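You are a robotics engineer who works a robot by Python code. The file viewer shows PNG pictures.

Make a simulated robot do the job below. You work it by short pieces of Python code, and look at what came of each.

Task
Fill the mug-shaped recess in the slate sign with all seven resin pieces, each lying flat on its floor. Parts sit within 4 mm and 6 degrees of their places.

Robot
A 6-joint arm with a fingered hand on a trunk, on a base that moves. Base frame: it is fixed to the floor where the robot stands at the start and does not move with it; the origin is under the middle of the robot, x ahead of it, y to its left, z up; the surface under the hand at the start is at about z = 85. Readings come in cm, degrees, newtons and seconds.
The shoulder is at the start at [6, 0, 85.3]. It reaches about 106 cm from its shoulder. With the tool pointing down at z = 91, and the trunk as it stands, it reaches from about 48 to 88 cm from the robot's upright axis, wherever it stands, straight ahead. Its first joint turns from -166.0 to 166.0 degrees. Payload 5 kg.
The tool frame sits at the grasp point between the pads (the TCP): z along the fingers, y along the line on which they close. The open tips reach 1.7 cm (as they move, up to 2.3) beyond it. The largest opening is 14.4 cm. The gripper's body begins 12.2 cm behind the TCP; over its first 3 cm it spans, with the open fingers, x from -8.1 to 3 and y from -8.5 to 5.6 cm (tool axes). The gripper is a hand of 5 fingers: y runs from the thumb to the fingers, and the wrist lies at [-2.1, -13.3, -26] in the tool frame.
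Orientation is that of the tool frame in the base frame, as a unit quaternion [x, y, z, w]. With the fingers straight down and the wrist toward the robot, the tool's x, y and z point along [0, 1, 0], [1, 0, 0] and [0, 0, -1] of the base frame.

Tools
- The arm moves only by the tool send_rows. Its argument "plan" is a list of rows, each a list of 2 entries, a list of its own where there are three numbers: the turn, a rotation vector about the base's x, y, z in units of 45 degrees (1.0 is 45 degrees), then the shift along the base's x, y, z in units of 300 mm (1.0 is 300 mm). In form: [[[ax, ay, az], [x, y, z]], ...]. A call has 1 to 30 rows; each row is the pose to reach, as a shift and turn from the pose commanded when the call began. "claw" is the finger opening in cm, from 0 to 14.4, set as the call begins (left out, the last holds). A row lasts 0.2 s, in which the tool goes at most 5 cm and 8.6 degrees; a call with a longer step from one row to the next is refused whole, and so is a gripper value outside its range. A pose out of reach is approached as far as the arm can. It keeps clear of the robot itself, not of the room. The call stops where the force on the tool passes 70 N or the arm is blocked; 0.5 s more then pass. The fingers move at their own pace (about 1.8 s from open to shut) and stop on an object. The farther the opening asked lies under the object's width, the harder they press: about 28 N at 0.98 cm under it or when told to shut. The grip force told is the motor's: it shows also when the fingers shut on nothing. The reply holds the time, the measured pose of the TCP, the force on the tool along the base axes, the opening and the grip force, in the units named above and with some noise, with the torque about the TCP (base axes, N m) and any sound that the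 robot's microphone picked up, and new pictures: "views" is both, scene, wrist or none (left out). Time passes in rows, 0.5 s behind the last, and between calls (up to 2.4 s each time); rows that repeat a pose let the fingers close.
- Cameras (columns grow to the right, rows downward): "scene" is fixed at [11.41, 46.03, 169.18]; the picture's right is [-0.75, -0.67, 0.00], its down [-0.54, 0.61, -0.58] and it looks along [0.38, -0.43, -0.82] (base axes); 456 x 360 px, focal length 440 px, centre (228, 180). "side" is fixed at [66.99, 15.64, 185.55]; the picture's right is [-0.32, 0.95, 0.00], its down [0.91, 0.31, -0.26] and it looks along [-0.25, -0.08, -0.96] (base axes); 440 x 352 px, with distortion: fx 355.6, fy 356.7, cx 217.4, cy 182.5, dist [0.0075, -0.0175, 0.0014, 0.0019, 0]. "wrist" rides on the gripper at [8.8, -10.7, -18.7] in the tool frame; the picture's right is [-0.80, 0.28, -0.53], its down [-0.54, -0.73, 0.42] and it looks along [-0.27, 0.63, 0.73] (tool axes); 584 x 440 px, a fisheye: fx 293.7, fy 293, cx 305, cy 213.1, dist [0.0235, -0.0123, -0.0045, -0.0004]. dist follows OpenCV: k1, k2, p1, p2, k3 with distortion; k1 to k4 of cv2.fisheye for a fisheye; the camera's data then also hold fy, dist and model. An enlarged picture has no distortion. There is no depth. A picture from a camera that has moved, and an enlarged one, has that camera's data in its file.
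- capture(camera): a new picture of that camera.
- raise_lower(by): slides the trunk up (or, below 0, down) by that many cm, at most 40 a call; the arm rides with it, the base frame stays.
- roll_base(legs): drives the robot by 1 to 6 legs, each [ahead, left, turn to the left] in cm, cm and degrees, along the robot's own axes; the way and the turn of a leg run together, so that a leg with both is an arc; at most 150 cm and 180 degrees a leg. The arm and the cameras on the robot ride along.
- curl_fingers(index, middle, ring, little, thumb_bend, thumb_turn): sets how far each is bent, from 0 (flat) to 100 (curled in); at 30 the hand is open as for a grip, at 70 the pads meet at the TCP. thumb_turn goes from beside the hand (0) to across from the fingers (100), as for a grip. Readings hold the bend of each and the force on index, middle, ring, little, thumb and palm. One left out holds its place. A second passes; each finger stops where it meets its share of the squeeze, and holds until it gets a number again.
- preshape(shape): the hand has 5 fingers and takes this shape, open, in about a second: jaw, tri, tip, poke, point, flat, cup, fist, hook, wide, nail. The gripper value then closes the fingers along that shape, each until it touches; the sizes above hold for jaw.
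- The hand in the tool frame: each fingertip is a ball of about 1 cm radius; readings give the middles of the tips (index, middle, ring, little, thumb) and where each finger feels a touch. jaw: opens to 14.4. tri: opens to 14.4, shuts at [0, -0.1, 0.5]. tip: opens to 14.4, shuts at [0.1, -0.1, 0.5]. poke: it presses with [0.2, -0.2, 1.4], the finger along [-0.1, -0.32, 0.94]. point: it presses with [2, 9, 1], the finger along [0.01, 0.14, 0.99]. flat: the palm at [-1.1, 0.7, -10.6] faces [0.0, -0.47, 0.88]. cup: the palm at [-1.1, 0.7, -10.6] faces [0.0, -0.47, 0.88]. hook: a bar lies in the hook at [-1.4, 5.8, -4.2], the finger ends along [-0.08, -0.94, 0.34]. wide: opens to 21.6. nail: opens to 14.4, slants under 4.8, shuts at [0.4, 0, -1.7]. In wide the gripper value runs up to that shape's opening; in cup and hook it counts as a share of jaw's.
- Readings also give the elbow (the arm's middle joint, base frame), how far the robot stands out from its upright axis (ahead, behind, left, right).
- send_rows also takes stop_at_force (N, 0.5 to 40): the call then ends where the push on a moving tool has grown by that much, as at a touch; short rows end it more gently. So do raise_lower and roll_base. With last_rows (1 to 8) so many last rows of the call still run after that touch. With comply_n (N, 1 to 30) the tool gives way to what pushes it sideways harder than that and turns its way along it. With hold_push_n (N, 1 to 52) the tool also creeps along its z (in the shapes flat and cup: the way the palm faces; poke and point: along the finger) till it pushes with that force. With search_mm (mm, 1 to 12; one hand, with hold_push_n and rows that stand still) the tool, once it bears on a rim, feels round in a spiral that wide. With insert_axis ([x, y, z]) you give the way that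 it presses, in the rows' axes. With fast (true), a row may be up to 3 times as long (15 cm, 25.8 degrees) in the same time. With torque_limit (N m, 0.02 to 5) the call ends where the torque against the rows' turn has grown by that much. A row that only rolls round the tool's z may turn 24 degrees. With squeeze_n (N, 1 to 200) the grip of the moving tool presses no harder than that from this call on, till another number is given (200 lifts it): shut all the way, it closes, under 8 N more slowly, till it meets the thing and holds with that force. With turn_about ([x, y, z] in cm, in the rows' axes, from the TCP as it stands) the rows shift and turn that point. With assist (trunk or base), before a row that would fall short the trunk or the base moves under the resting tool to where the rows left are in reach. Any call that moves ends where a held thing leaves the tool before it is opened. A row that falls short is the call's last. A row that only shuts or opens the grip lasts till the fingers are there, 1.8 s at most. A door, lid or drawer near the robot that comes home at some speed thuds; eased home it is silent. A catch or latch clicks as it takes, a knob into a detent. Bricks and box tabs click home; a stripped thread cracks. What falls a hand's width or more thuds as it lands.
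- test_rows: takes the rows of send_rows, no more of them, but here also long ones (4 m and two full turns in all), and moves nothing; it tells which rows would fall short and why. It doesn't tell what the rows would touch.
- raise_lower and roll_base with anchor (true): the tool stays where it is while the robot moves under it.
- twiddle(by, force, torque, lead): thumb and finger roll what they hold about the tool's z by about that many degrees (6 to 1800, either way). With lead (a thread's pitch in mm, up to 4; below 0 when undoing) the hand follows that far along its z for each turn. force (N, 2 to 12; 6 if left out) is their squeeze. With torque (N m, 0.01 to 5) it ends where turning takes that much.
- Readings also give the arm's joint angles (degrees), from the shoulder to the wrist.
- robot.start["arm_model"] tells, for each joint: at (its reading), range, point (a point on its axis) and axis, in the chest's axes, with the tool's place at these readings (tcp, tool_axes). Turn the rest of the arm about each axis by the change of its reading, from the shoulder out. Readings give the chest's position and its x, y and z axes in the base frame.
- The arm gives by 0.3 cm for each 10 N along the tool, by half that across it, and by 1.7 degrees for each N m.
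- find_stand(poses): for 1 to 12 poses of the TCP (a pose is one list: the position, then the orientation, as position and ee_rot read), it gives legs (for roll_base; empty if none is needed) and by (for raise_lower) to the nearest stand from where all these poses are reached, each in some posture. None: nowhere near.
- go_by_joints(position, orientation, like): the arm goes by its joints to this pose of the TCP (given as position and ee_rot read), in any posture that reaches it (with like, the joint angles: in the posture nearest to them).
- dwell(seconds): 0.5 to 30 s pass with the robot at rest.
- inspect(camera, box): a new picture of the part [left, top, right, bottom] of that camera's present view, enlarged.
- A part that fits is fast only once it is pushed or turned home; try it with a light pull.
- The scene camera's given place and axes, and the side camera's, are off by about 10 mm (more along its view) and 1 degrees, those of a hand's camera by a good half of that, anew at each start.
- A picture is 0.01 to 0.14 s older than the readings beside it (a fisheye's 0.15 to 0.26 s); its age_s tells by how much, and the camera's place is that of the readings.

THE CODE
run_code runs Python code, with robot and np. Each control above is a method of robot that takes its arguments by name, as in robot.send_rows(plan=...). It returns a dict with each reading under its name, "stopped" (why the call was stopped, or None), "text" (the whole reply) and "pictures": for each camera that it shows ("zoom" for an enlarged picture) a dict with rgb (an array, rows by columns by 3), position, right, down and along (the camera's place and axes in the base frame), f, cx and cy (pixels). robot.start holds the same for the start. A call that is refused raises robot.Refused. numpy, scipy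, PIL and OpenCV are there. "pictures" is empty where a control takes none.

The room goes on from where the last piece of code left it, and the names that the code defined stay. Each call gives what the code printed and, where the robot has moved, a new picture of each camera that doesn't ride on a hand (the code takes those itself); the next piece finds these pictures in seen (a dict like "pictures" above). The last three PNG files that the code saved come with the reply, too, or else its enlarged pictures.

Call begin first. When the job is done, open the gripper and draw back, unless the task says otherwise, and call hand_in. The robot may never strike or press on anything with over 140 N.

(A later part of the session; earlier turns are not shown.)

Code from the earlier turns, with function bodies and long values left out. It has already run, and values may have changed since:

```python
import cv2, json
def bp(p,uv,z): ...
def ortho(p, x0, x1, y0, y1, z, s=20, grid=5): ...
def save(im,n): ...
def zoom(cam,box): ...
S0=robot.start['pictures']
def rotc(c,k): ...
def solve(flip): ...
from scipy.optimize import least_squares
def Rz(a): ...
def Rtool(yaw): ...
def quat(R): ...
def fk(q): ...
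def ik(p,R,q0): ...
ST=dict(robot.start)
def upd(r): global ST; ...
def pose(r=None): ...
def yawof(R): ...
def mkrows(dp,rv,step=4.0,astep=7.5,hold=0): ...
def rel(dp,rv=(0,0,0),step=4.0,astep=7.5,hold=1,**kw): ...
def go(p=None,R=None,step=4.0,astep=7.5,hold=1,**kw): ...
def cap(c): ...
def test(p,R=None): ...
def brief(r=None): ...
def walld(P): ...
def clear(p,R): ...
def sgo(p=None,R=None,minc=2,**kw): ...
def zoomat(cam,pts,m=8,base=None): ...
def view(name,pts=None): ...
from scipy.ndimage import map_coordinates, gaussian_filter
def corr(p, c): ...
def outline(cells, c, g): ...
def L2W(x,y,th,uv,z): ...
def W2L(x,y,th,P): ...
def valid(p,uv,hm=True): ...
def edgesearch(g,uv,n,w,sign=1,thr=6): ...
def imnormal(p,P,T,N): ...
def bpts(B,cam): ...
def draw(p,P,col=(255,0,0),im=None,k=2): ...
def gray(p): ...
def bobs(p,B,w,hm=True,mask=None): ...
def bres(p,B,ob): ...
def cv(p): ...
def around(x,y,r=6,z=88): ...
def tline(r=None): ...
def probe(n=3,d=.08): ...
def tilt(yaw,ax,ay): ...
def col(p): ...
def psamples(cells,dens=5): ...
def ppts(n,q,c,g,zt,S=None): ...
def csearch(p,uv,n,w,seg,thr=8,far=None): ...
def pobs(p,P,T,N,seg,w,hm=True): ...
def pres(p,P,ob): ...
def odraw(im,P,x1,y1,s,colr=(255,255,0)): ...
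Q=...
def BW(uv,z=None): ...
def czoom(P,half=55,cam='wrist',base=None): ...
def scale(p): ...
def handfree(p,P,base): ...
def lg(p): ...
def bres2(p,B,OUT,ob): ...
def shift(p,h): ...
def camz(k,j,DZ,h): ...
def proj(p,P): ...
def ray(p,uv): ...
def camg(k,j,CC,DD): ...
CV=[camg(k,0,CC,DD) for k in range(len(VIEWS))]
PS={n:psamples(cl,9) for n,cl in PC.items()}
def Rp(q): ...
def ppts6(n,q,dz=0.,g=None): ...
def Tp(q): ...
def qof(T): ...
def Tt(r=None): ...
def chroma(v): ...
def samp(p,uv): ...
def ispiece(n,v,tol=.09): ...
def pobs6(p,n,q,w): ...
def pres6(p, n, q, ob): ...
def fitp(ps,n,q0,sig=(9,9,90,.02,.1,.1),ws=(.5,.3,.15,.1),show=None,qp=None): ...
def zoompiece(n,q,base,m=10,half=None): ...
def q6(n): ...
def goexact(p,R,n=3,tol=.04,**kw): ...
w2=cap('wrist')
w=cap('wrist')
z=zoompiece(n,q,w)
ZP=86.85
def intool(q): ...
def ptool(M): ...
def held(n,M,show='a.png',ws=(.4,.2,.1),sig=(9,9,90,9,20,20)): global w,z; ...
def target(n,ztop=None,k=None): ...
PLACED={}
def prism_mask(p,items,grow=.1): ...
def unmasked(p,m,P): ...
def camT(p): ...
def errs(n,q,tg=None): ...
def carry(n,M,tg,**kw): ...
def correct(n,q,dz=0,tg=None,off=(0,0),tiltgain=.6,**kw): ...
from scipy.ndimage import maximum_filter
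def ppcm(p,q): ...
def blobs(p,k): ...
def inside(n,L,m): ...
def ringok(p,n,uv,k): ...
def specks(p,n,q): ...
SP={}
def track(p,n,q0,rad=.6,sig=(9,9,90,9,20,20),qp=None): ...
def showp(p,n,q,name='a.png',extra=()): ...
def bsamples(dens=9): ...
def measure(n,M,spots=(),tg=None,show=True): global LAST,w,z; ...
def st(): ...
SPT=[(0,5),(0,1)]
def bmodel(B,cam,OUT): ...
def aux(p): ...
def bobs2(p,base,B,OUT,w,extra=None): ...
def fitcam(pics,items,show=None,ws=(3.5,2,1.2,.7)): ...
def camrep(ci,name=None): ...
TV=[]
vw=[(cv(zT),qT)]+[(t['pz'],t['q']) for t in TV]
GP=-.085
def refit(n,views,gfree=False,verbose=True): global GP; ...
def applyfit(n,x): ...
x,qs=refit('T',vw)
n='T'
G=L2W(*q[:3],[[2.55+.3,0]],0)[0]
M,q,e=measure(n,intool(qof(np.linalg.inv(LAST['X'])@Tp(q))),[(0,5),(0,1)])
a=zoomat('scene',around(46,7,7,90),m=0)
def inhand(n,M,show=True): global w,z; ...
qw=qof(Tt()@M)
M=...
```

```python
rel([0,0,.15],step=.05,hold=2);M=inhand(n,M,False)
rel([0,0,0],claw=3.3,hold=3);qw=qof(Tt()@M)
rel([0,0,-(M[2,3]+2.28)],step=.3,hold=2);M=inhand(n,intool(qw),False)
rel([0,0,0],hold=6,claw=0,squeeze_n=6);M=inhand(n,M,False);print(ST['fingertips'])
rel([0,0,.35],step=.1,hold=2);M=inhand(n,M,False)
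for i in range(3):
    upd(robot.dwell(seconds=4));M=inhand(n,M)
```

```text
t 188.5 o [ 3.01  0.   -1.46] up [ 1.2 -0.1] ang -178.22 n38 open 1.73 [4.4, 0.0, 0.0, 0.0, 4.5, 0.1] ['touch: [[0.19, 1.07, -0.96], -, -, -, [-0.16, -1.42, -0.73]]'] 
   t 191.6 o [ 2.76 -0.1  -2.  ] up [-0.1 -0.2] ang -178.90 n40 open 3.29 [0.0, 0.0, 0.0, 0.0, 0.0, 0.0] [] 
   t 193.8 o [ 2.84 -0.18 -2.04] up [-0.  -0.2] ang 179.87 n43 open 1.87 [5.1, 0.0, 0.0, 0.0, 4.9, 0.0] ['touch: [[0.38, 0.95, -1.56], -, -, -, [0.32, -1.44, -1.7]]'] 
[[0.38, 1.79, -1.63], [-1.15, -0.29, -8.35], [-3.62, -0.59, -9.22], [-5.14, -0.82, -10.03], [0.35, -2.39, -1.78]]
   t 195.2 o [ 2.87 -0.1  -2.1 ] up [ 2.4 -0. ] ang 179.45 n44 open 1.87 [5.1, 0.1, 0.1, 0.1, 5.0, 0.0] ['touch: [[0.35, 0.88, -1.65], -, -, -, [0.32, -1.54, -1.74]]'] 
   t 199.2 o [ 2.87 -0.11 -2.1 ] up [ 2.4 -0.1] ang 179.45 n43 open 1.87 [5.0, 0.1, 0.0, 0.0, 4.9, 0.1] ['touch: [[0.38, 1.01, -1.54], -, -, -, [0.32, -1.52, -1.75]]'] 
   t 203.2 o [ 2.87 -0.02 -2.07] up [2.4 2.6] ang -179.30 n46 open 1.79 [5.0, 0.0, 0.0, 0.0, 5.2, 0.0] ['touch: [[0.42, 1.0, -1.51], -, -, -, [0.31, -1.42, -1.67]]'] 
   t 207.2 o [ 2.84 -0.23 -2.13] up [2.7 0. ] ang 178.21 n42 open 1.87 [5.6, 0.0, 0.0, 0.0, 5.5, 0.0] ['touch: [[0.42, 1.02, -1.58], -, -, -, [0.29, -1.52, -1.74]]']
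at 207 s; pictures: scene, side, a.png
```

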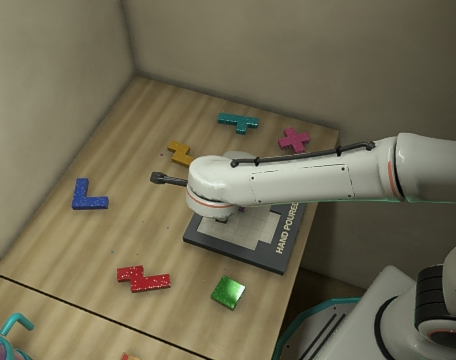

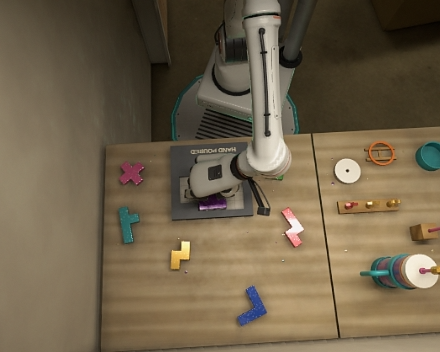

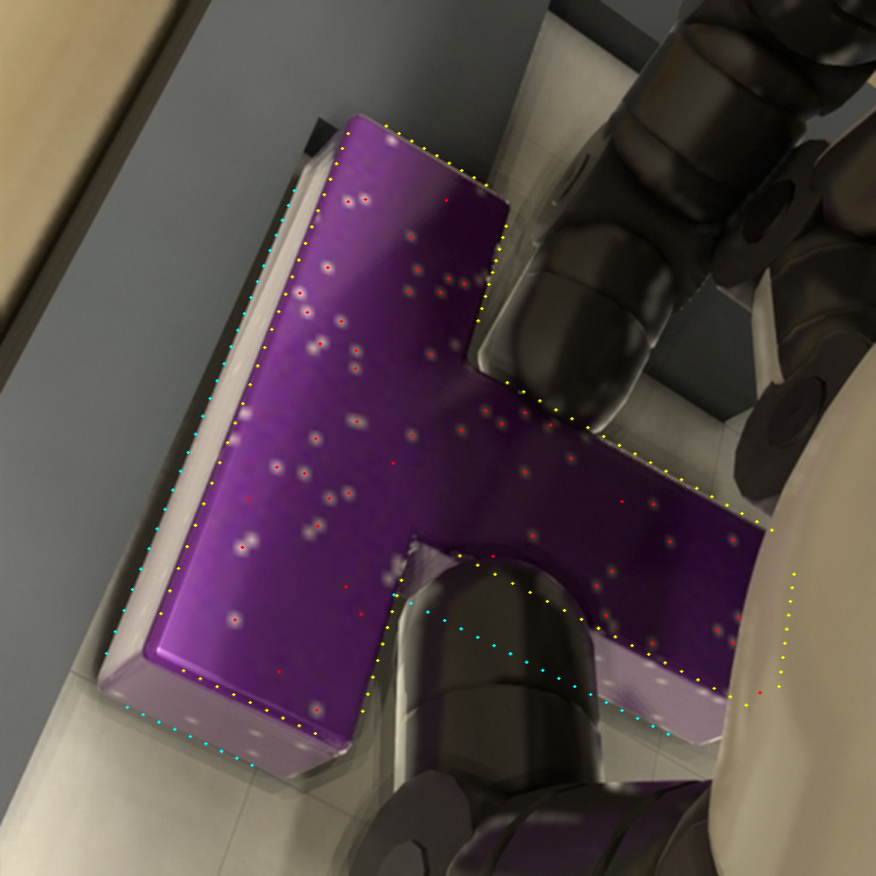

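```python
M,q,e=measure(n,M,SPT,show=False)
correct(n,q,dz=-(e[3]-.03),off=(0,.03),tiltgain=0,stop_at_force=4);st();M,q,e=measure(n,M,SPT,show=False)
correct(n,q,dz=-max(0,e[3])-.03,off=(0,.03),tiltgain=0,stop_at_force=4);st();M,q,e=measure(n,M,SPT)
```

```text
T: du -0.175 dv -0.243 dth 1.49 bottom over floor 0.33 tilt [-0.8  2.5] | o [ 2.84 -0.22 -2.12] up [2.7 0. ] ang 178.20 n46/54 med0.001 | cam n282 med0.42 off [ 0.04  0.09 -0.08  0.06]
    [45.76, 6.37, 86.18] open 1.86 [5.7, 0.0, 0.0, 0.0, 6.0, 0.0] ['mean force: [-0.04, -0.16, -0.24]'] 
T: du -0.048 dv 0.058 dth 0.15 bottom over floor 0.05 tilt [-0.2  0.7] | o [ 2.99 -0.21 -2.16] up [ 0.6 -0.2] ang 178.10 n43/54 med0.001 | cam n292 med0.46 off [-0.05  0.13 -0.04  0.01]
    [45.78, 6.41, 86.09] open 1.85 [5.7, 0.0, 0.1, 0.0, 6.2, 0.1] ['mean force: [-1.05, 0.18, 0.02]'] 
T: du 0.048 dv 0.076 dth -0.06 bottom over floor -0.01 tilt [-0. -0.] | o [ 2.92 -0.27 -2.19] up [-0.1 -0.2] ang 178.50 n44/54 med0.001 | cam n279 med0.48 off [ 0.05 -0.04 -0.02  0.1 ]
at 209 s; pictures: scene, side, a.png
```

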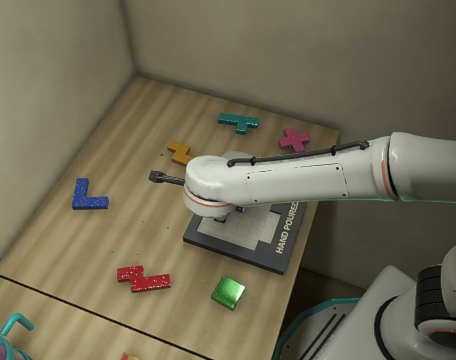

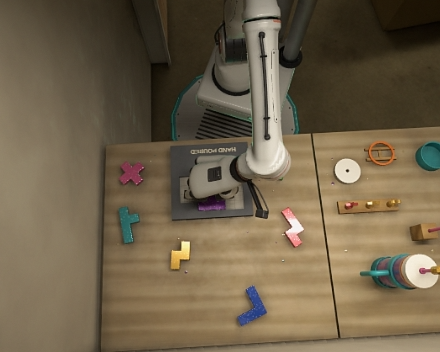

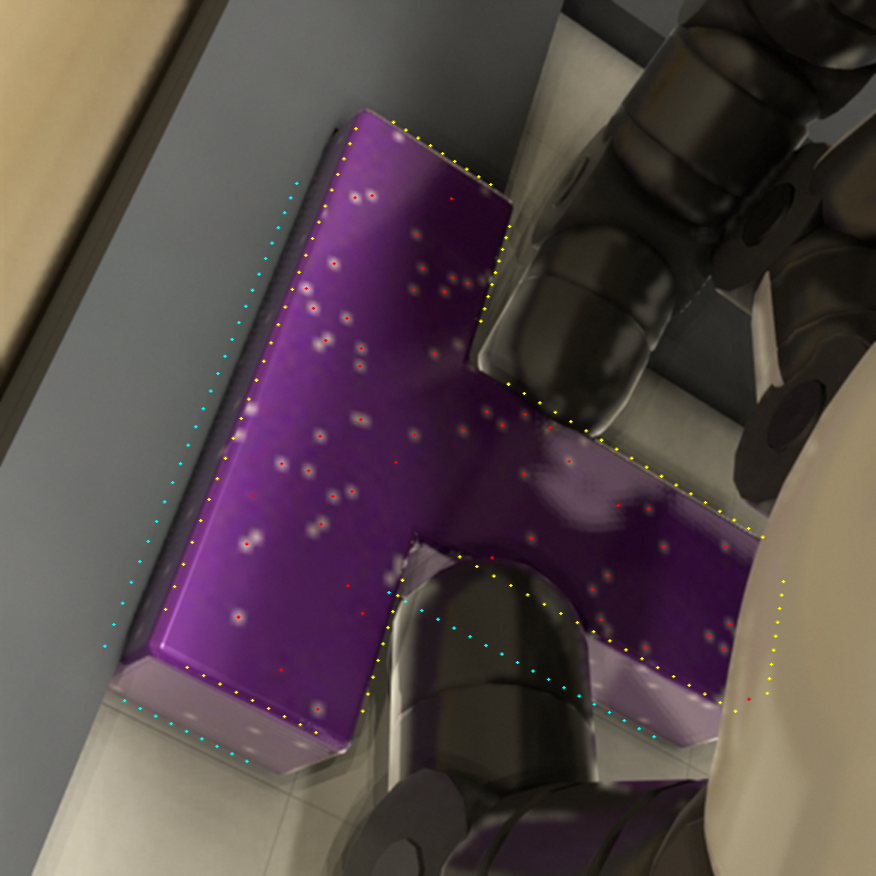

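```python
rel([0,0,0],claw=3.1,hold=3);M,q,e=measure(n,M,SPT,show=False)
qw=qof(Tt()@M);rel([0,0,1.6],step=.4,hold=0);rel([0,0,6],step=1.5);upd(robot.preshape(shape='tri'));rel([0,0,0],claw=4,hold=2)
sgo([47,1,93],-55,hold=3);M,q,e=measure(n,intool(qw),SPT);PLACED['T']=q
RV={m:[] for m in Q}
def refview(names):
    global w
    w=cap('wrist');p=cv(w);out=[]
    for m in names:
        uv=proj(p,ppts6(m,q6(m))[0]);fr=valid(p,uv).mean()
        if fr<.8: print(m,'hidden',round(fr,2));continue
        zz=cv(zoompiece(m,q6(m),w,12));qq,inf=fitp([zz],m,q6(m),ws=(.5,.3,.15));RV[m].append((zz,qq));print(m,qq,inf['n'],round(ppcm(zz,qq)));out.append(showp(zz,m,qq,None))
    return out
ims=refview('SY')
sgo([62,20,92],0,hold=3);ims+=refview('VN')
sgo([62,32,93],-45,hold=3);ims+=refview('V')
save(np.hstack([cv2.resize(i,(440,440)) for i in ims]),'b.png')
```

```text
T: du 0.046 dv 0.066 dth -0.19 bottom over floor 0.01 tilt [ 0. -0.] | o [ 2.9  -0.29 -2.2 ] up [-0.1 -0.1] ang 178.53 n41/54 med0.001 | cam n280 med0.44 off [ 0.04 -0.04 -0.01  0.1 ]
T: du 0.047 dv 0.079 dth -0.15 bottom over floor 0.00 tilt [ 0.3 -0.1] | o [ 4.92 -4.7   4.8 ] up [-0.1 -0.1] ang -166.81 n39/54 med0.002 | cam n530 med0.34 off [ 0.08 -0.04  0.04  0.18]
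S [61.09  4.23 16.74 86.85 -0.02  0.  ] 84 53
Y [ 57.7  -15.84  31.72  86.85  -0.02  -0.02] 101 44
V [ 70.9   28.81 -45.89  86.86  -0.02  -0.06] 104 55
N hidden 0.61
V hidden 0.71
at 223 s; pictures: scene, side, a.png, b.png
```

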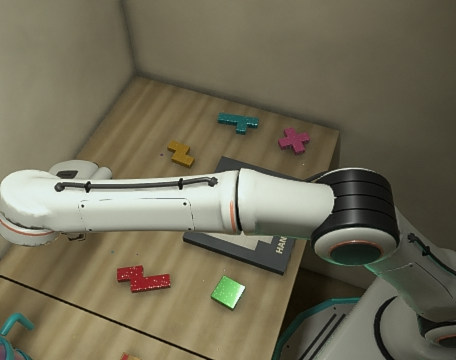

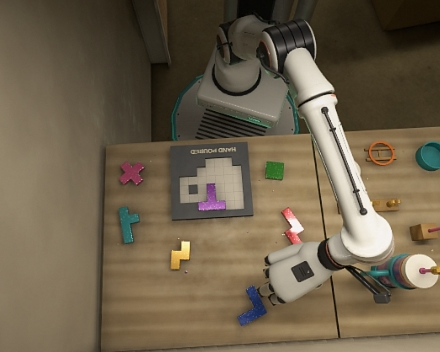

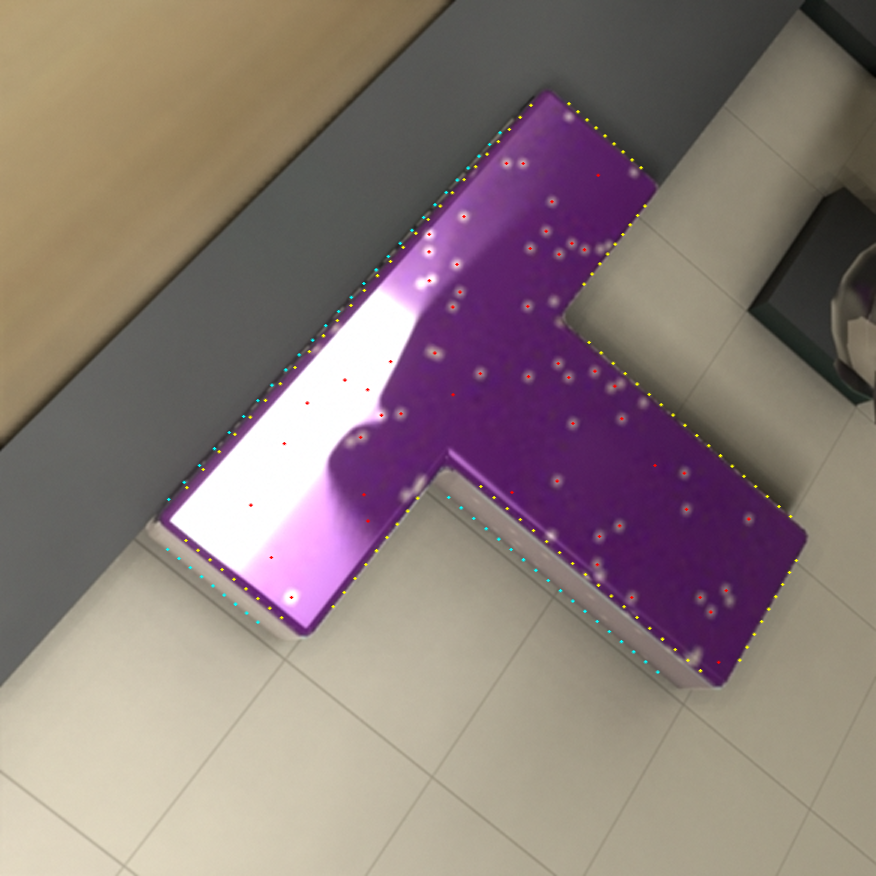

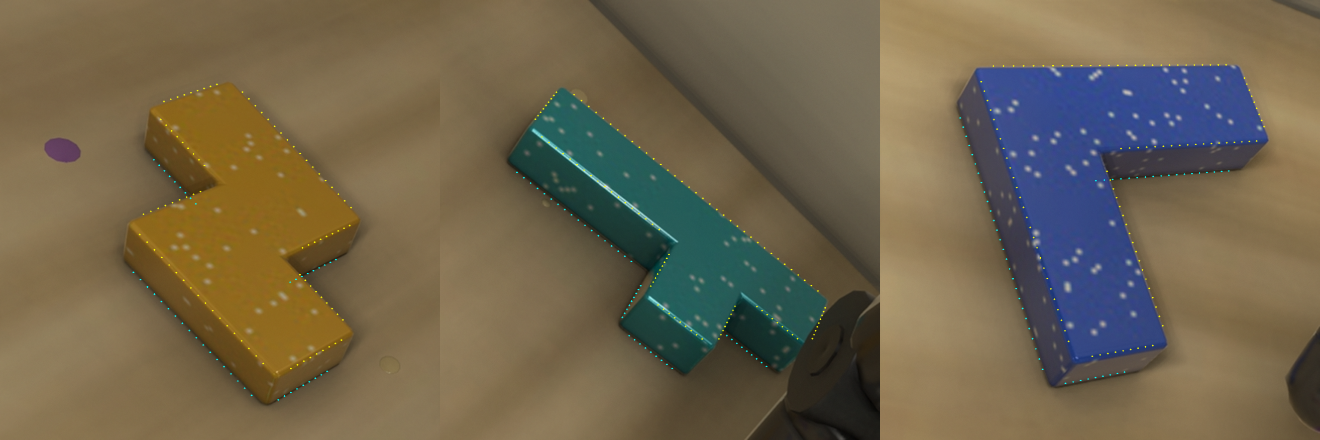

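```python
def tri(rs):
    A=np.zeros((3,3));b=np.zeros(3)
    for p,uv in rs:
        d=ray(p,uv)[0];Pm=np.eye(3)-np.outer(d,d);A+=Pm;b+=Pm@np.array(p['position'])
    return np.linalg.solve(A,b)
print('lid',tri([(CV[3],(426,92)),(S0['side'],(420,270))]),'topper',tri([(CV[3],(460,66)),(cv(w2),(500,50))]))
print('base',bp(CV[18],(164,68),85.3),bp(S0['side'],(392,272),85.3),'handle',tri([(CV[2],(258,28)),(S0['side'],(362,273))]))
print('camera',cv(w)['position'],'wrist',pose()[0]+pose()[1]@[-2.1,-13.3,-26])
a=zoom('side',[300,200,440,330]);save(cv2.resize(a['rgb'],None,fx=2,fy=2),'a.png')
```

```text
lid [ 50.28  58.39 102.55] topper [ 50.53  58.21 110.78]
base [[49.81 59.07 85.3 ]] [[49.77 60.15 85.3 ]] handle [53.18 48.66 97.38]
camera [ 60.49  45.67 111.15] wrist [ 51.14  39.89 119.  ]
at 223 s; pictures: a.png
```

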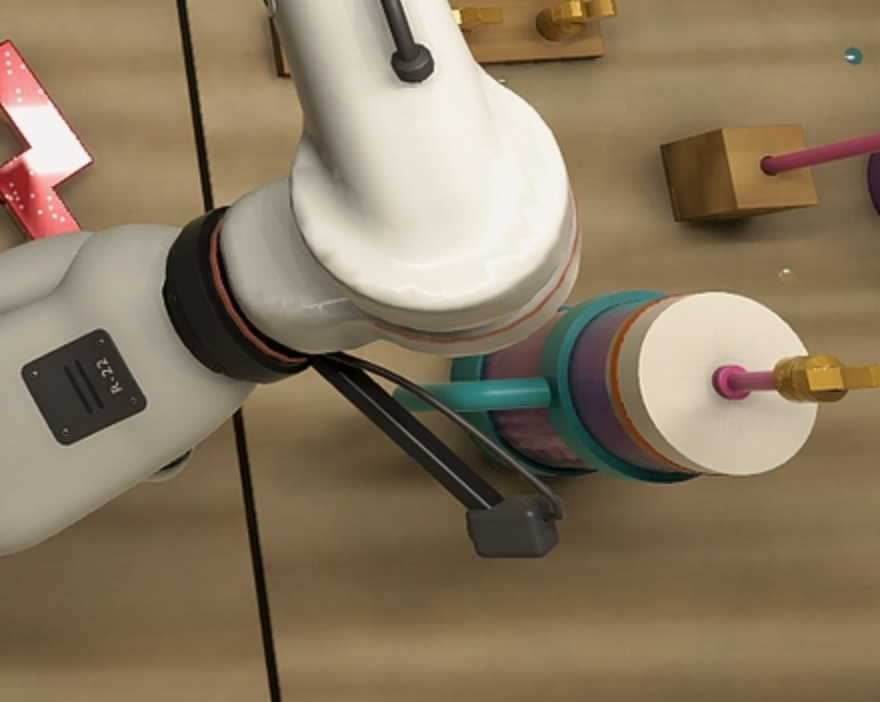

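```python
HB=np.array([[x,y,z] for x,y in((3.4,5),(1.5,7.3),(-2,7.3),(-5.5,4),(-8.2,1),(-8.2,-2),(-6.5,-9),(3.4,-8)) for z in(-18,-7)])
def clear(p,R):
    p=np.array(p,float);H_=p+HB@R.T;wr=p+R@[-2.1,-13.3,-26];cm=p+R@[8.8,-10.7,-18.7]
    a=min(walld(H_).min(),walld(wr)[0]-8.5,walld(cm)[0]-2.5)
    tb=lambda P:np.hypot(P[...,0]-51,P[...,1]-56).min()-7
    return min(a,tb(H_),tb(wr)-7,tb(cm)-2.5)
def locate(n,show='a.png'):
    # pose of a piece that lies flat, in the present readings' frame
    global w,z
    w=cap('wrist');q0=q6(n);z=zoompiece(n,q0,w,16);p=cv(z)
    if n in SP:
        q,inf=track(p,n,q0,rad=1.0);print(n,'specks',q,inf['n'],'/',inf['of'],'med %.3f'%inf['med'])
        assert inf['n']>=10
    else:
        q,inf=fitp([p],n,q0,(9,9,90,.1,.1,.1),ws=(.6,.3,.15));print(n,'edges',q,inf['n'],'med %.3f'%inf['med'])
        assert inf['n']>=40
    if show: showp(p,n,q,show)
    Q[n]=q[:3].tolist();return p,q
def mkref(n,p,q,others):
    SP[n],_=specks(p,n,q);vw=[(p,q)]
    for zz,qq in others:
        q2,inf=track(zz,n,qq,rad=.5);print('   view',q2,inf['n'],'/',inf['of'],'med %.3f'%inf['med'])
        if inf['n']>=10: vw.append((zz,q2))
    x,qs=refit(n,vw);applyfit(n,x);return qs[0]
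def gpose(n,q,g,dpsi,zt):
    P=L2W(*q[:3],[g],0)[0];return np.array([P[0],P[1],zt]),q[2]+dpsi
n='V';g1=(3.8,0)
P,y=gpose(n,q6(n),g1,0,93);print(clear(P,Rtool(y)))
sgo(P,y,step=2,hold=1);P[2]=89.5;sgo(P,y,step=1.5,hold=3);brief();print(ST['joint angles'])
p,q=locate(n);q=mkref(n,p,q,RV[n]);print(q);showp(p,n,q)
```

```text
4.5447559415994405
t 225.5 p [68.04 26.13 89.44] yaw -45.2 z [0.003, 0.003, -1.0] F [-1.0, -0.3, 0.0] open 3.98 gf 0.0 ff [0.0, 0.0, 0.1, 0.1, 0.0, 0.0] stop None ['mean force: [-0.01, 0.58, -0.29]', "joints allow a turn about the tool's z of: [30.0, -140.0]"]
[-30.8, 38.9, 0.0, 63.0, -62.7, 85.2, 61.7]
V edges [ 70.78  28.77 -45.64  86.98  -0.02  -0.  ] 88 med 0.017
   view [ 70.74  28.85 -45.68  87.06   0.31  -0.18] 39 / 59 med 0.001
   [(1, 6, 0.14), (2, 14, 0.11), (3, 13, -0.06), (4, 8, 0.04)]
   [(2, 17, -0.03), (4, 8, -0.08), (5, 24, -0.0)]
  refit [0.037, 0.027, -0.067, -0.085, 0.263] sd [0.006, 0.011, 0.098, 0.001, 0.191]
[ 70.78  28.69 -45.7   86.93  -0.02  -0.  ]
at 226 s; pictures: scene, side, a.png
```

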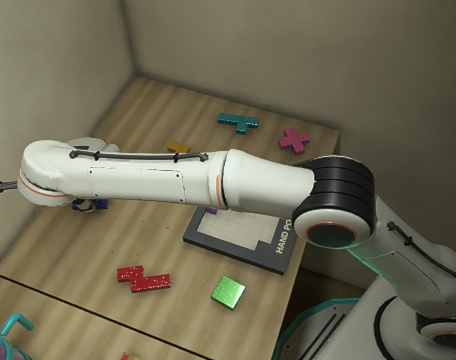

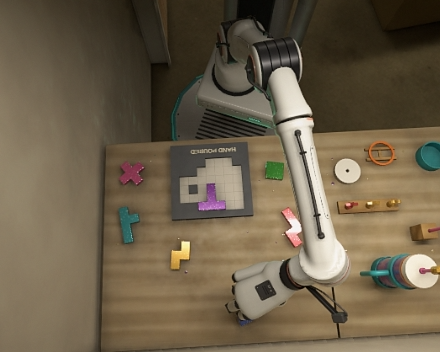

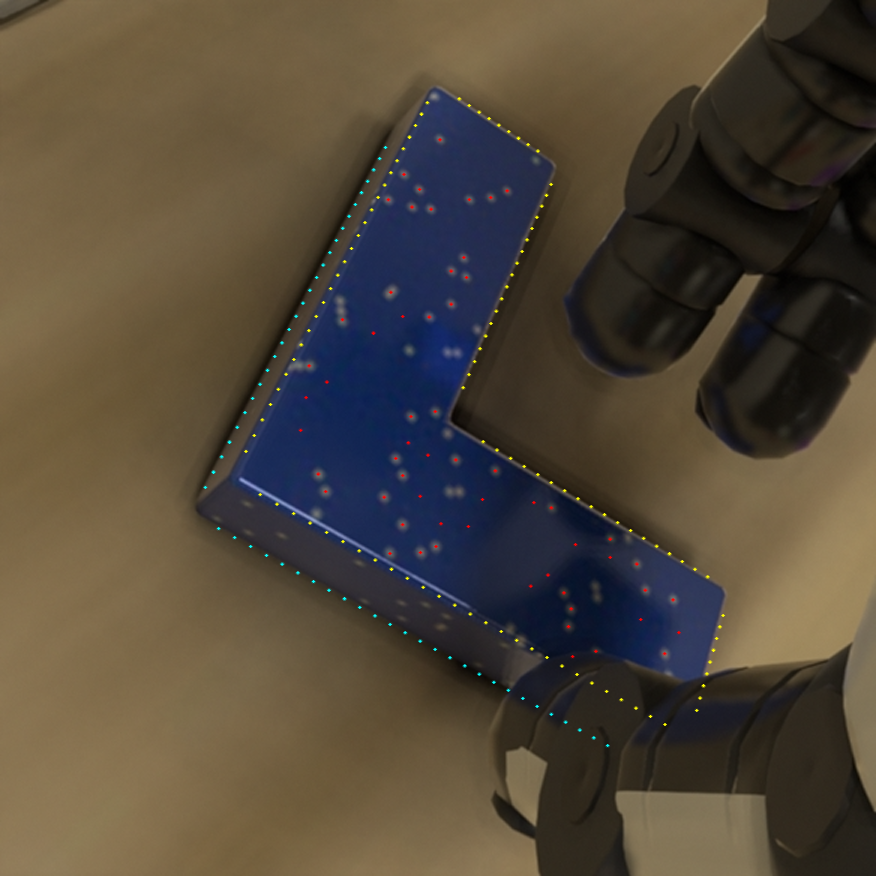

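```python
def blobs(p,k,thr=.07):
    g=p['rgb'].astype(float).min(2);g=np.log(g+20);s=max(.8,.055*k)
    d=gaussian_filter(g,s)-gaussian_filter(g,2*s);m=(d==maximum_filter(d,int(2*s)*2+1))&(d>thr*.6)
    v,u=np.nonzero(m);H,W=d.shape;ok=(u>3)&(v>3)&(u<W-4)&(v<H-4);u,v=u[ok],v[ok]
    dx=(d[v,u+1]-d[v,u-1])/2;dy=(d[v+1,u]-d[v-1,u])/2;xx=d[v,u+1]+d[v,u-1]-2*d[v,u];yy=d[v+1,u]+d[v-1,u]-2*d[v,u];xy=(d[v+1,u+1]+d[v-1,u-1]-d[v+1,u-1]-d[v-1,u+1])/4
    det=xx*yy-xy**2;ok=det>.14*(xx+yy)**2
    return np.c_[u-(yy*dx-xy*dy)/det,v-(xx*dy-xy*dx)/det][ok]
SP[n],_=specks(p,n,q);print(len(SP[n]))
def descend(n,q,g,dpsi,h,R=None):
    P,y=gpose(n,q,g,dpsi,q[3]+.75);sgo(P,y if R is None else R,step=.8,hold=1,stop_at_force=3);st()
    assert not ST['stopped']
    rel([0,0,-1.4],step=.1,hold=0,stop_at_force=2);st();print(tline())
    M=inhand(n,intool(q),False);print('   top at touch %.2f'%M[2,3])
    qw=qof(Tt()@M);P,y=gpose(n,qw,g,dpsi,0);p0=pose()[0]
    rel([P[0]-p0[0],P[1]-p0[1],h],step=.3,hold=2);return inhand(n,intool(qw),False)
M=descend(n,q,g1,0,.1)
rel([0,0,0],hold=6,claw=1.7,squeeze_n=200);M=inhand(n,M,False);print(ST['gripper_force'])
```

```text
46
    [68.01, 26.08, 87.49] open 3.98 [0.0, 0.0, 0.0, 0.1, 0.0, 0.0] [] 
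    [68.12, 26.1, 86.82] open 3.99 [0.0, 0.0, 0.1, 0.0, 0.9, 0.0] [] STOP
['touch: [-, -, -, -, [0.53, -3.62, 1.83]]']
   t 229.6 o [ 3.72 -0.08 -0.07] up [ 0.3 -0.1] ang -179.87 n40 open 3.99 [0.0, 0.0, 0.1, 0.0, 0.9, 0.0] ['touch: [-, -, -, -, [0.53, -3.62, 1.83]]'] stopped in row 12: the force on the tool changed by as much as was asked; the commanded pose now lies on the row's line, as far along as the tool got
   top at touch -0.07
   t 230.2 o [ 3.68 -0.19 -0.16] up [0.3 0.1] ang -179.96 n41 open 4.05 [0.0, 0.1, 0.1, 0.1, 0.1, 0.0] [] 
   t 232.7 o [ 3.71 -0.01 -0.15] up [0.3 0.2] ang 179.60 n38 open 2.47 [9.0, 9.8, 0.1, 0.0, 18.8, 0.1] ['touch: [[1.22, 1.41, 0.48], [-1.13, 1.43, 0.46], -, -, [0.05, -1.04, 0.42]]'] 
22.4
at 233 s; pictures: scene, side, 426_zoom.png, 429_zoom.png, 432_zoom.png
```

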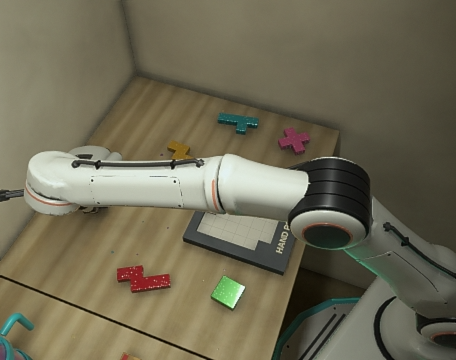

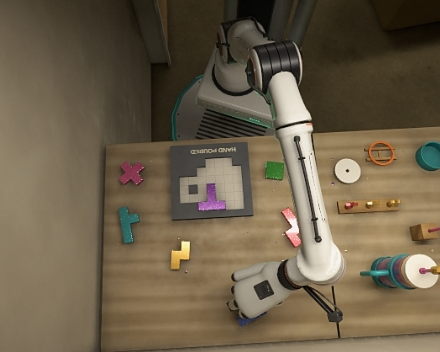

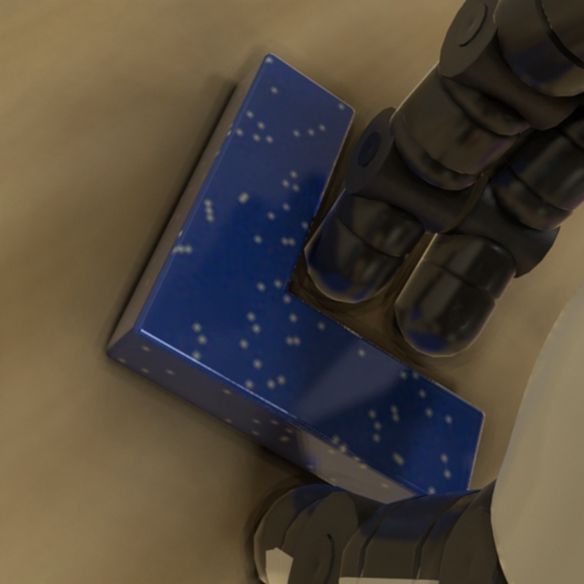

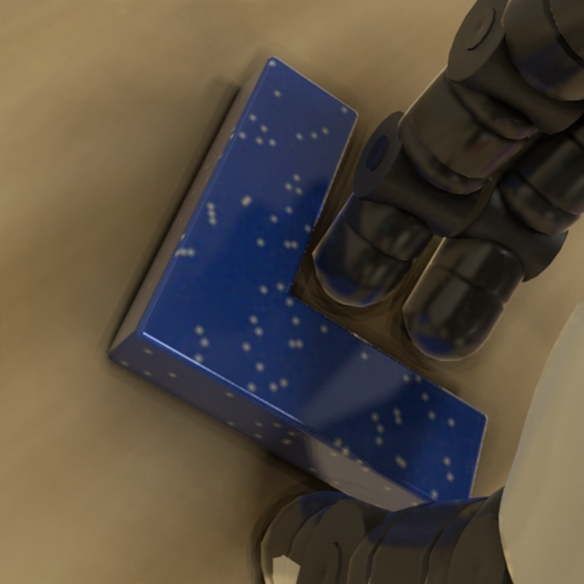

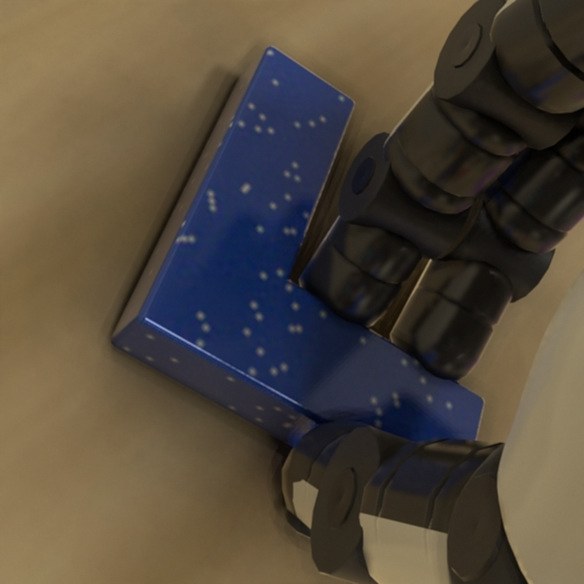

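```python
print(ST['fingertips'],ST['bend'])
rel([0,0,1.0],step=.3,hold=2);M=inhand(n,M,False)
upd(robot.dwell(seconds=3));M=inhand(n,M)
```

```text
[[1.21, 2.07, 0.44], [-1.21, 2.08, 0.42], [-3.52, -0.67, -9.3], [-5.19, -0.84, -10.04], [0.13, -1.9, 0.33]] [64.0, 64.0, 100.0, 100.0, 64.0, 100.0]
   t 234.1 o [ 3.68  0.15 -0.06] up [ 0.9 -0. ] ang 179.94 n38 open 2.51 [9.0, 9.6, 0.1, 0.0, 18.7, 0.0] ['touch: [[1.13, 1.42, 0.56], [-1.26, 1.44, 0.45], -, -, [0.16, -1.04, 0.45]]'] 
   t 237.1 o [ 3.68  0.15 -0.08] up [ 0.9 -0. ] ang 179.94 n39 open 2.51 [9.2, 9.6, 0.1, 0.0, 18.7, 0.0] ['touch: [[1.21, 1.33, 0.56], [-1.15, 1.41, 0.43], -, -, [0.15, -1.05, 0.38]]']
at 237 s; pictures: scene, side, a.png
```

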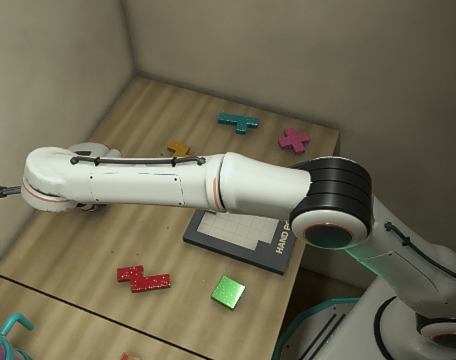

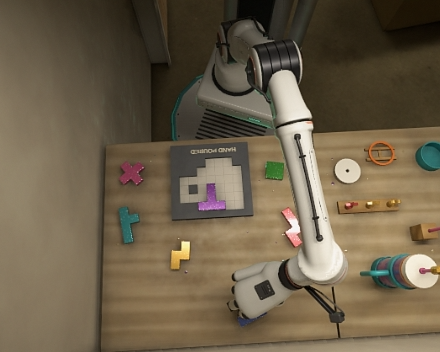

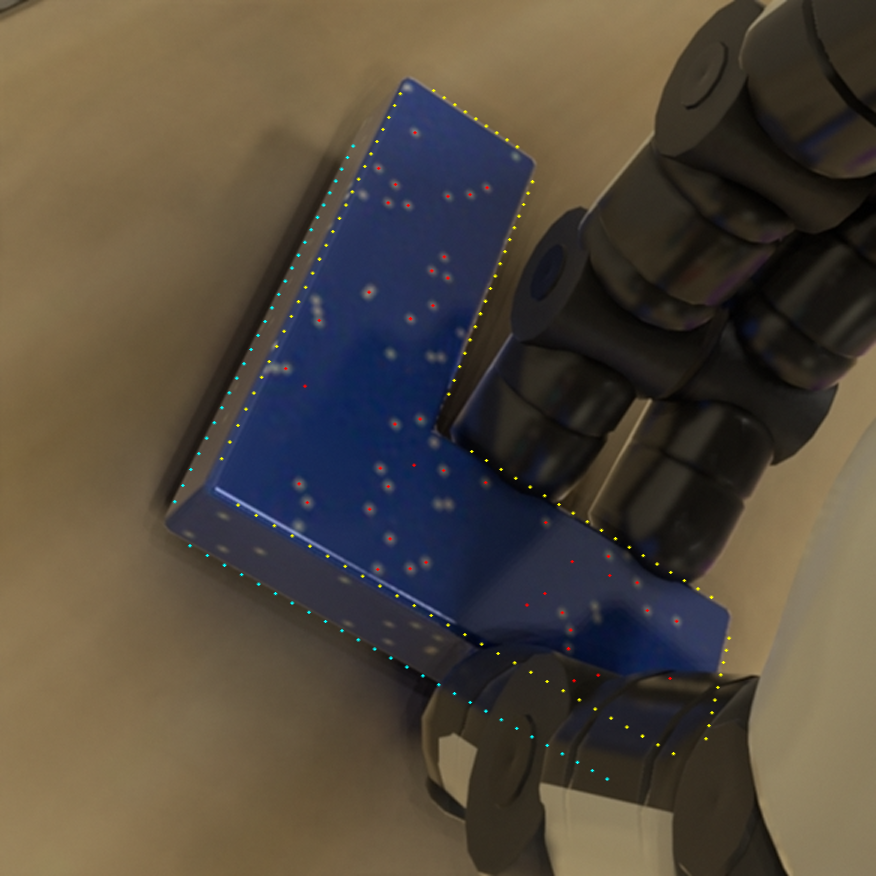

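```python
def putdown(n,M,tg,op):
    carry(n,M,np.r_[tg,ZP+.5,0,0],step=.8,hold=1)
    rel([0,0,-1.0],step=.1,hold=0,stop_at_force=2.5);st()
    rel([0,0,0],claw=op,hold=3);M=inhand(n,M,False);q=qof(Tt()@M);Q[n]=q[:3].tolist();print('   down',q)
    rel([0,0,2],step=.5,hold=0);rel([0,0,3],step=1.5);return q
rel([0,0,1.0],step=.5,hold=0)
carry(n,M,np.r_[62,20,-100,ZP+2,0,0],step=1.5,astep=4);M=inhand(n,M,False)
q=putdown(n,M,[62,20,-100],3.8)
g2=(.65,2.6);P,y=gpose(n,q,g2,180,94)
sgo([56,12,95],-10,claw=9.4);ims=refview('V')
sgo(P,y,hold=1);P[2]=89.5;sgo(P,y,step=1.5,hold=3);brief();print(ST['joint angles'])
p,q=locate(n)
vw=[(p,q)]+[(zz,track(zz,n,qq)[0]) for zz,qq in RV[n]];x,qs=refit(n,vw);applyfit(n,x);q=qs[0]
```

```text
t 241.4 o [ 3.71  0.18 -0.1 ] up [ 0.1 -0.7] ang 179.22 n36 open 2.38 [8.2, 8.7, 0.1, 0.0, 16.8, 0.0] ['touch: [[1.17, 1.29, 0.53], [-1.26, 1.41, 0.47], -, -, [-0.03, -1.08, 0.4]]'] 
    [58.16, 20.78, 86.83] open 2.37 [7.6, 7.6, 0.1, 0.0, 15.1, 0.0] [] STOP
   t 246.0 o [ 3.79 -0.02 -0.08] up [ 0.6 -0.6] ang 178.57 n39 open 3.98 [0.0, 0.1, 0.0, 0.1, 0.0, 0.0] [] 
   down [ 61.85  20.08 260.65  86.92   0.01   0.17]
V [ 61.82  20.15 261.51  86.85   0.03   0.01] 100 43
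t 255.7 p [60.7  17.67 89.45] yaw 80.2 z [-0.002, 0.0, -1.0] F [0.0, -0.4, 0.4] open 9.54 gf 0.0 ff [0.0, 0.0, 0.0, 0.1, 0.1, 0.0] stop None ['mean force: [-0.27, -0.22, 0.03]', "joints allow a turn about the tool's z of: [60.0, -50.0]"]
[-3.8, 28.4, 0.0, 79.5, 16.6, 79.9, -113.2]
V specks [ 62.03  20.16 260.65  86.82  -0.02  -0.17] 39 / 46 med 0.002
   [(0, 25, 0.27), (5, 24, -0.03)]
   [(2, 17, 0.12), (4, 8, 0.06), (5, 25, 0.01)]
   [(0, 26, -0.08), (2, 16, -0.34), (4, 8, -0.03), (5, 25, -0.01)]
  refit [0.004, 0.004, 0.088, -0.085, -0.262] sd [0.004, 0.004, 0.054, 0.001, 0.092]
at 256 s; pictures: scene, side, a.png
```

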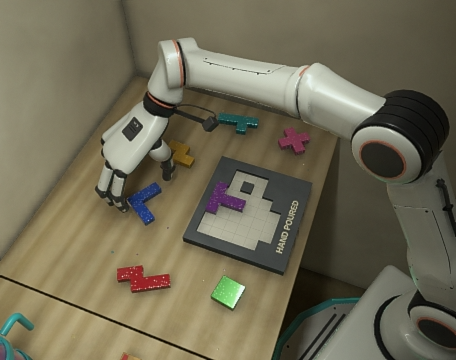

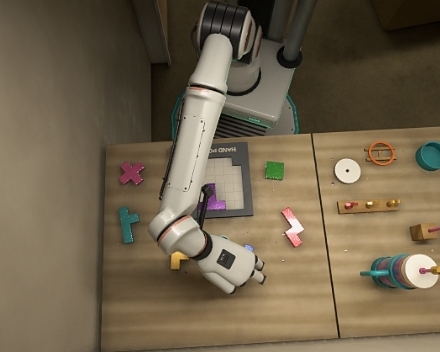

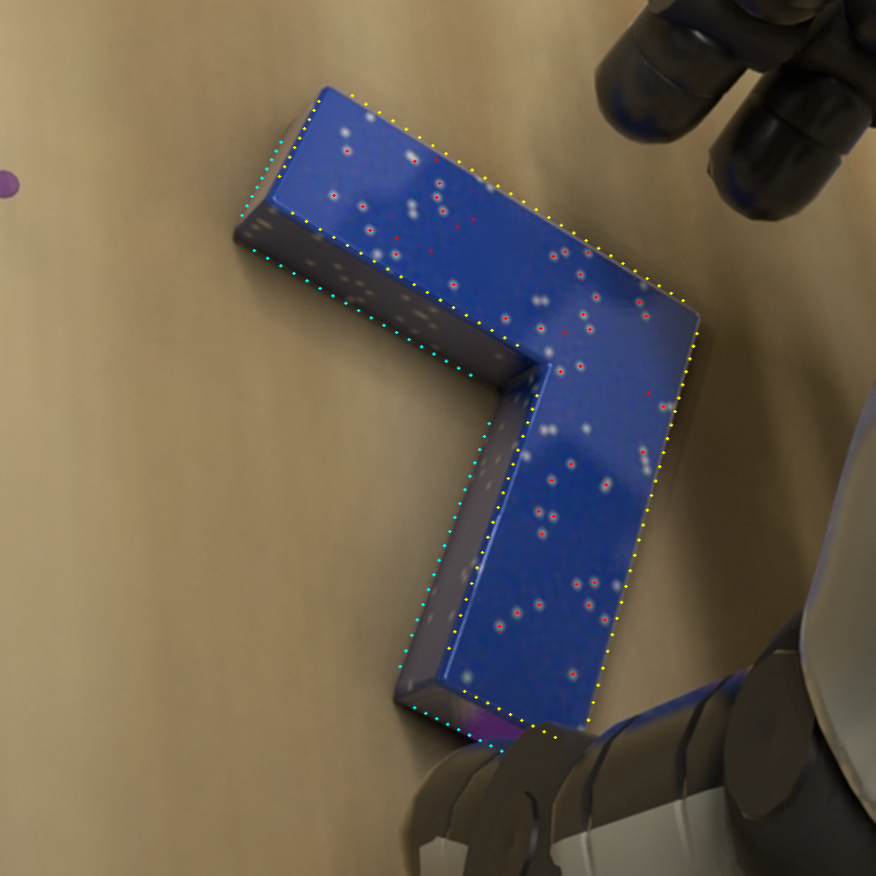

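```python
def settop(n,M,top,g,dpsi):
    # brings the open hand to where the piece's top lies at this z of the tool, centred on the grip point
    for i in range(3):
        qw=qof(Tt()@M);P,y=gpose(n,qw,g,dpsi,0);p0,R=pose();d=np.array([P[0]-p0[0],P[1]-p0[1],top-M[2,3]])
        if abs(d[2])<.04 and np.hypot(d[0],d[1])<.15: break
        rel(d,step=.3,hold=2);M=inhand(n,intool(qw),False)
    return M
M=descend(n,q,g2,180,.25);M=settop(n,M,.08,g2,180)
rel([0,0,0],hold=6,claw=7.15);M=inhand(n,M,False);print(ST['gripper_force'],ST['fingertips'])
rel([0,0,.6],step=.2,hold=2);M=inhand(n,M,False)
upd(robot.dwell(seconds=5));M=inhand(n,M)
```

```text
[60.79, 17.66, 87.57] open 9.54 [0.1, 0.0, 0.0, 0.0, 0.1, 0.0] [] 
    [60.85, 17.5, 86.79] open 9.55 [0.0, 0.7, 0.0, 0.0, 0.0, 0.0] [] STOP
['touch: [-, [-1.81, 5.63, 1.8], -, -, -]']
   t 259.7 o [-0.64  2.85 -0.18] up [0.1 0. ] ang -0.09 n39 open 9.55 [0.0, 0.7, 0.0, 0.0, 0.0, 0.0] ['touch: [-, [-1.81, 5.63, 1.8], -, -, -]'] stopped in row 11: the force on the tool changed by as much as was asked; the commanded pose now lies on the row's line, as far along as the tool got
   top at touch -0.18
   t 260.6 o [-0.78  2.36  0.01] up [ 0.1 -0.1] ang 0.06 n39 open 9.66 [0.0, 0.1, 0.0, 0.0, 0.0, 0.0] [] 
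   t 261.5 o [-0.56  2.73  0.02] up [ 0.1 -0. ] ang -0.03 n39 open 9.66 [0.0, 0.0, 0.0, 0.0, 0.0, 0.1] [] 
   t 262.2 o [-0.53  2.46  0.2 ] up [ 0.  -0.2] ang -0.13 n40 open 9.66 [0.0, 0.0, 0.0, 0.0, 0.0, 0.0] [] 
   t 262.9 o [-0.66  2.64  0.12] up [ 0.  -0.1] ang 0.02 n39 open 9.66 [0.0, 0.0, 0.0, 0.0, 0.1, 0.1] [] 
   t 265.4 o [-0.64  2.4   0.13] up [ 0.1 -0.3] ang 0.20 n39 open 7.22 [1.2, 1.7, 0.0, 0.0, 2.7, 0.0] ['touch: [[1.31, 3.65, 0.62], [-1.09, 3.56, 0.6], -, -, [-0.02, -4.16, 0.6]]'] 
2.0 [[1.32, 4.56, 0.63], [-1.18, 4.34, 0.59], [-3.68, -0.91, -8.41], [-5.11, -1.13, -9.29], [0.03, -5.09, 0.58]]
   t 266.5 o [-0.6   2.36  0.18] up [ 0.2 -0.3] ang 0.04 n39 open 7.25 [1.1, 1.6, 0.1, 0.0, 2.6, 0.0] ['touch: [[1.31, 3.6, 0.6], [-1.17, 3.52, 0.6], -, -, [-0.08, -4.05, 0.7]]'] 
   t 271.5 o [-0.58  2.37  0.18] up [ 0.2 -0.4] ang 0.45 n40 open 7.25 [1.1, 1.5, 0.1, 0.0, 2.7, 0.0] ['touch: [[1.33, 3.62, 0.63], [-1.25, 3.58, 0.58], -, -, [0.05, -4.08, 0.68]]']
at 272 s; pictures: scene, side, a.png
```

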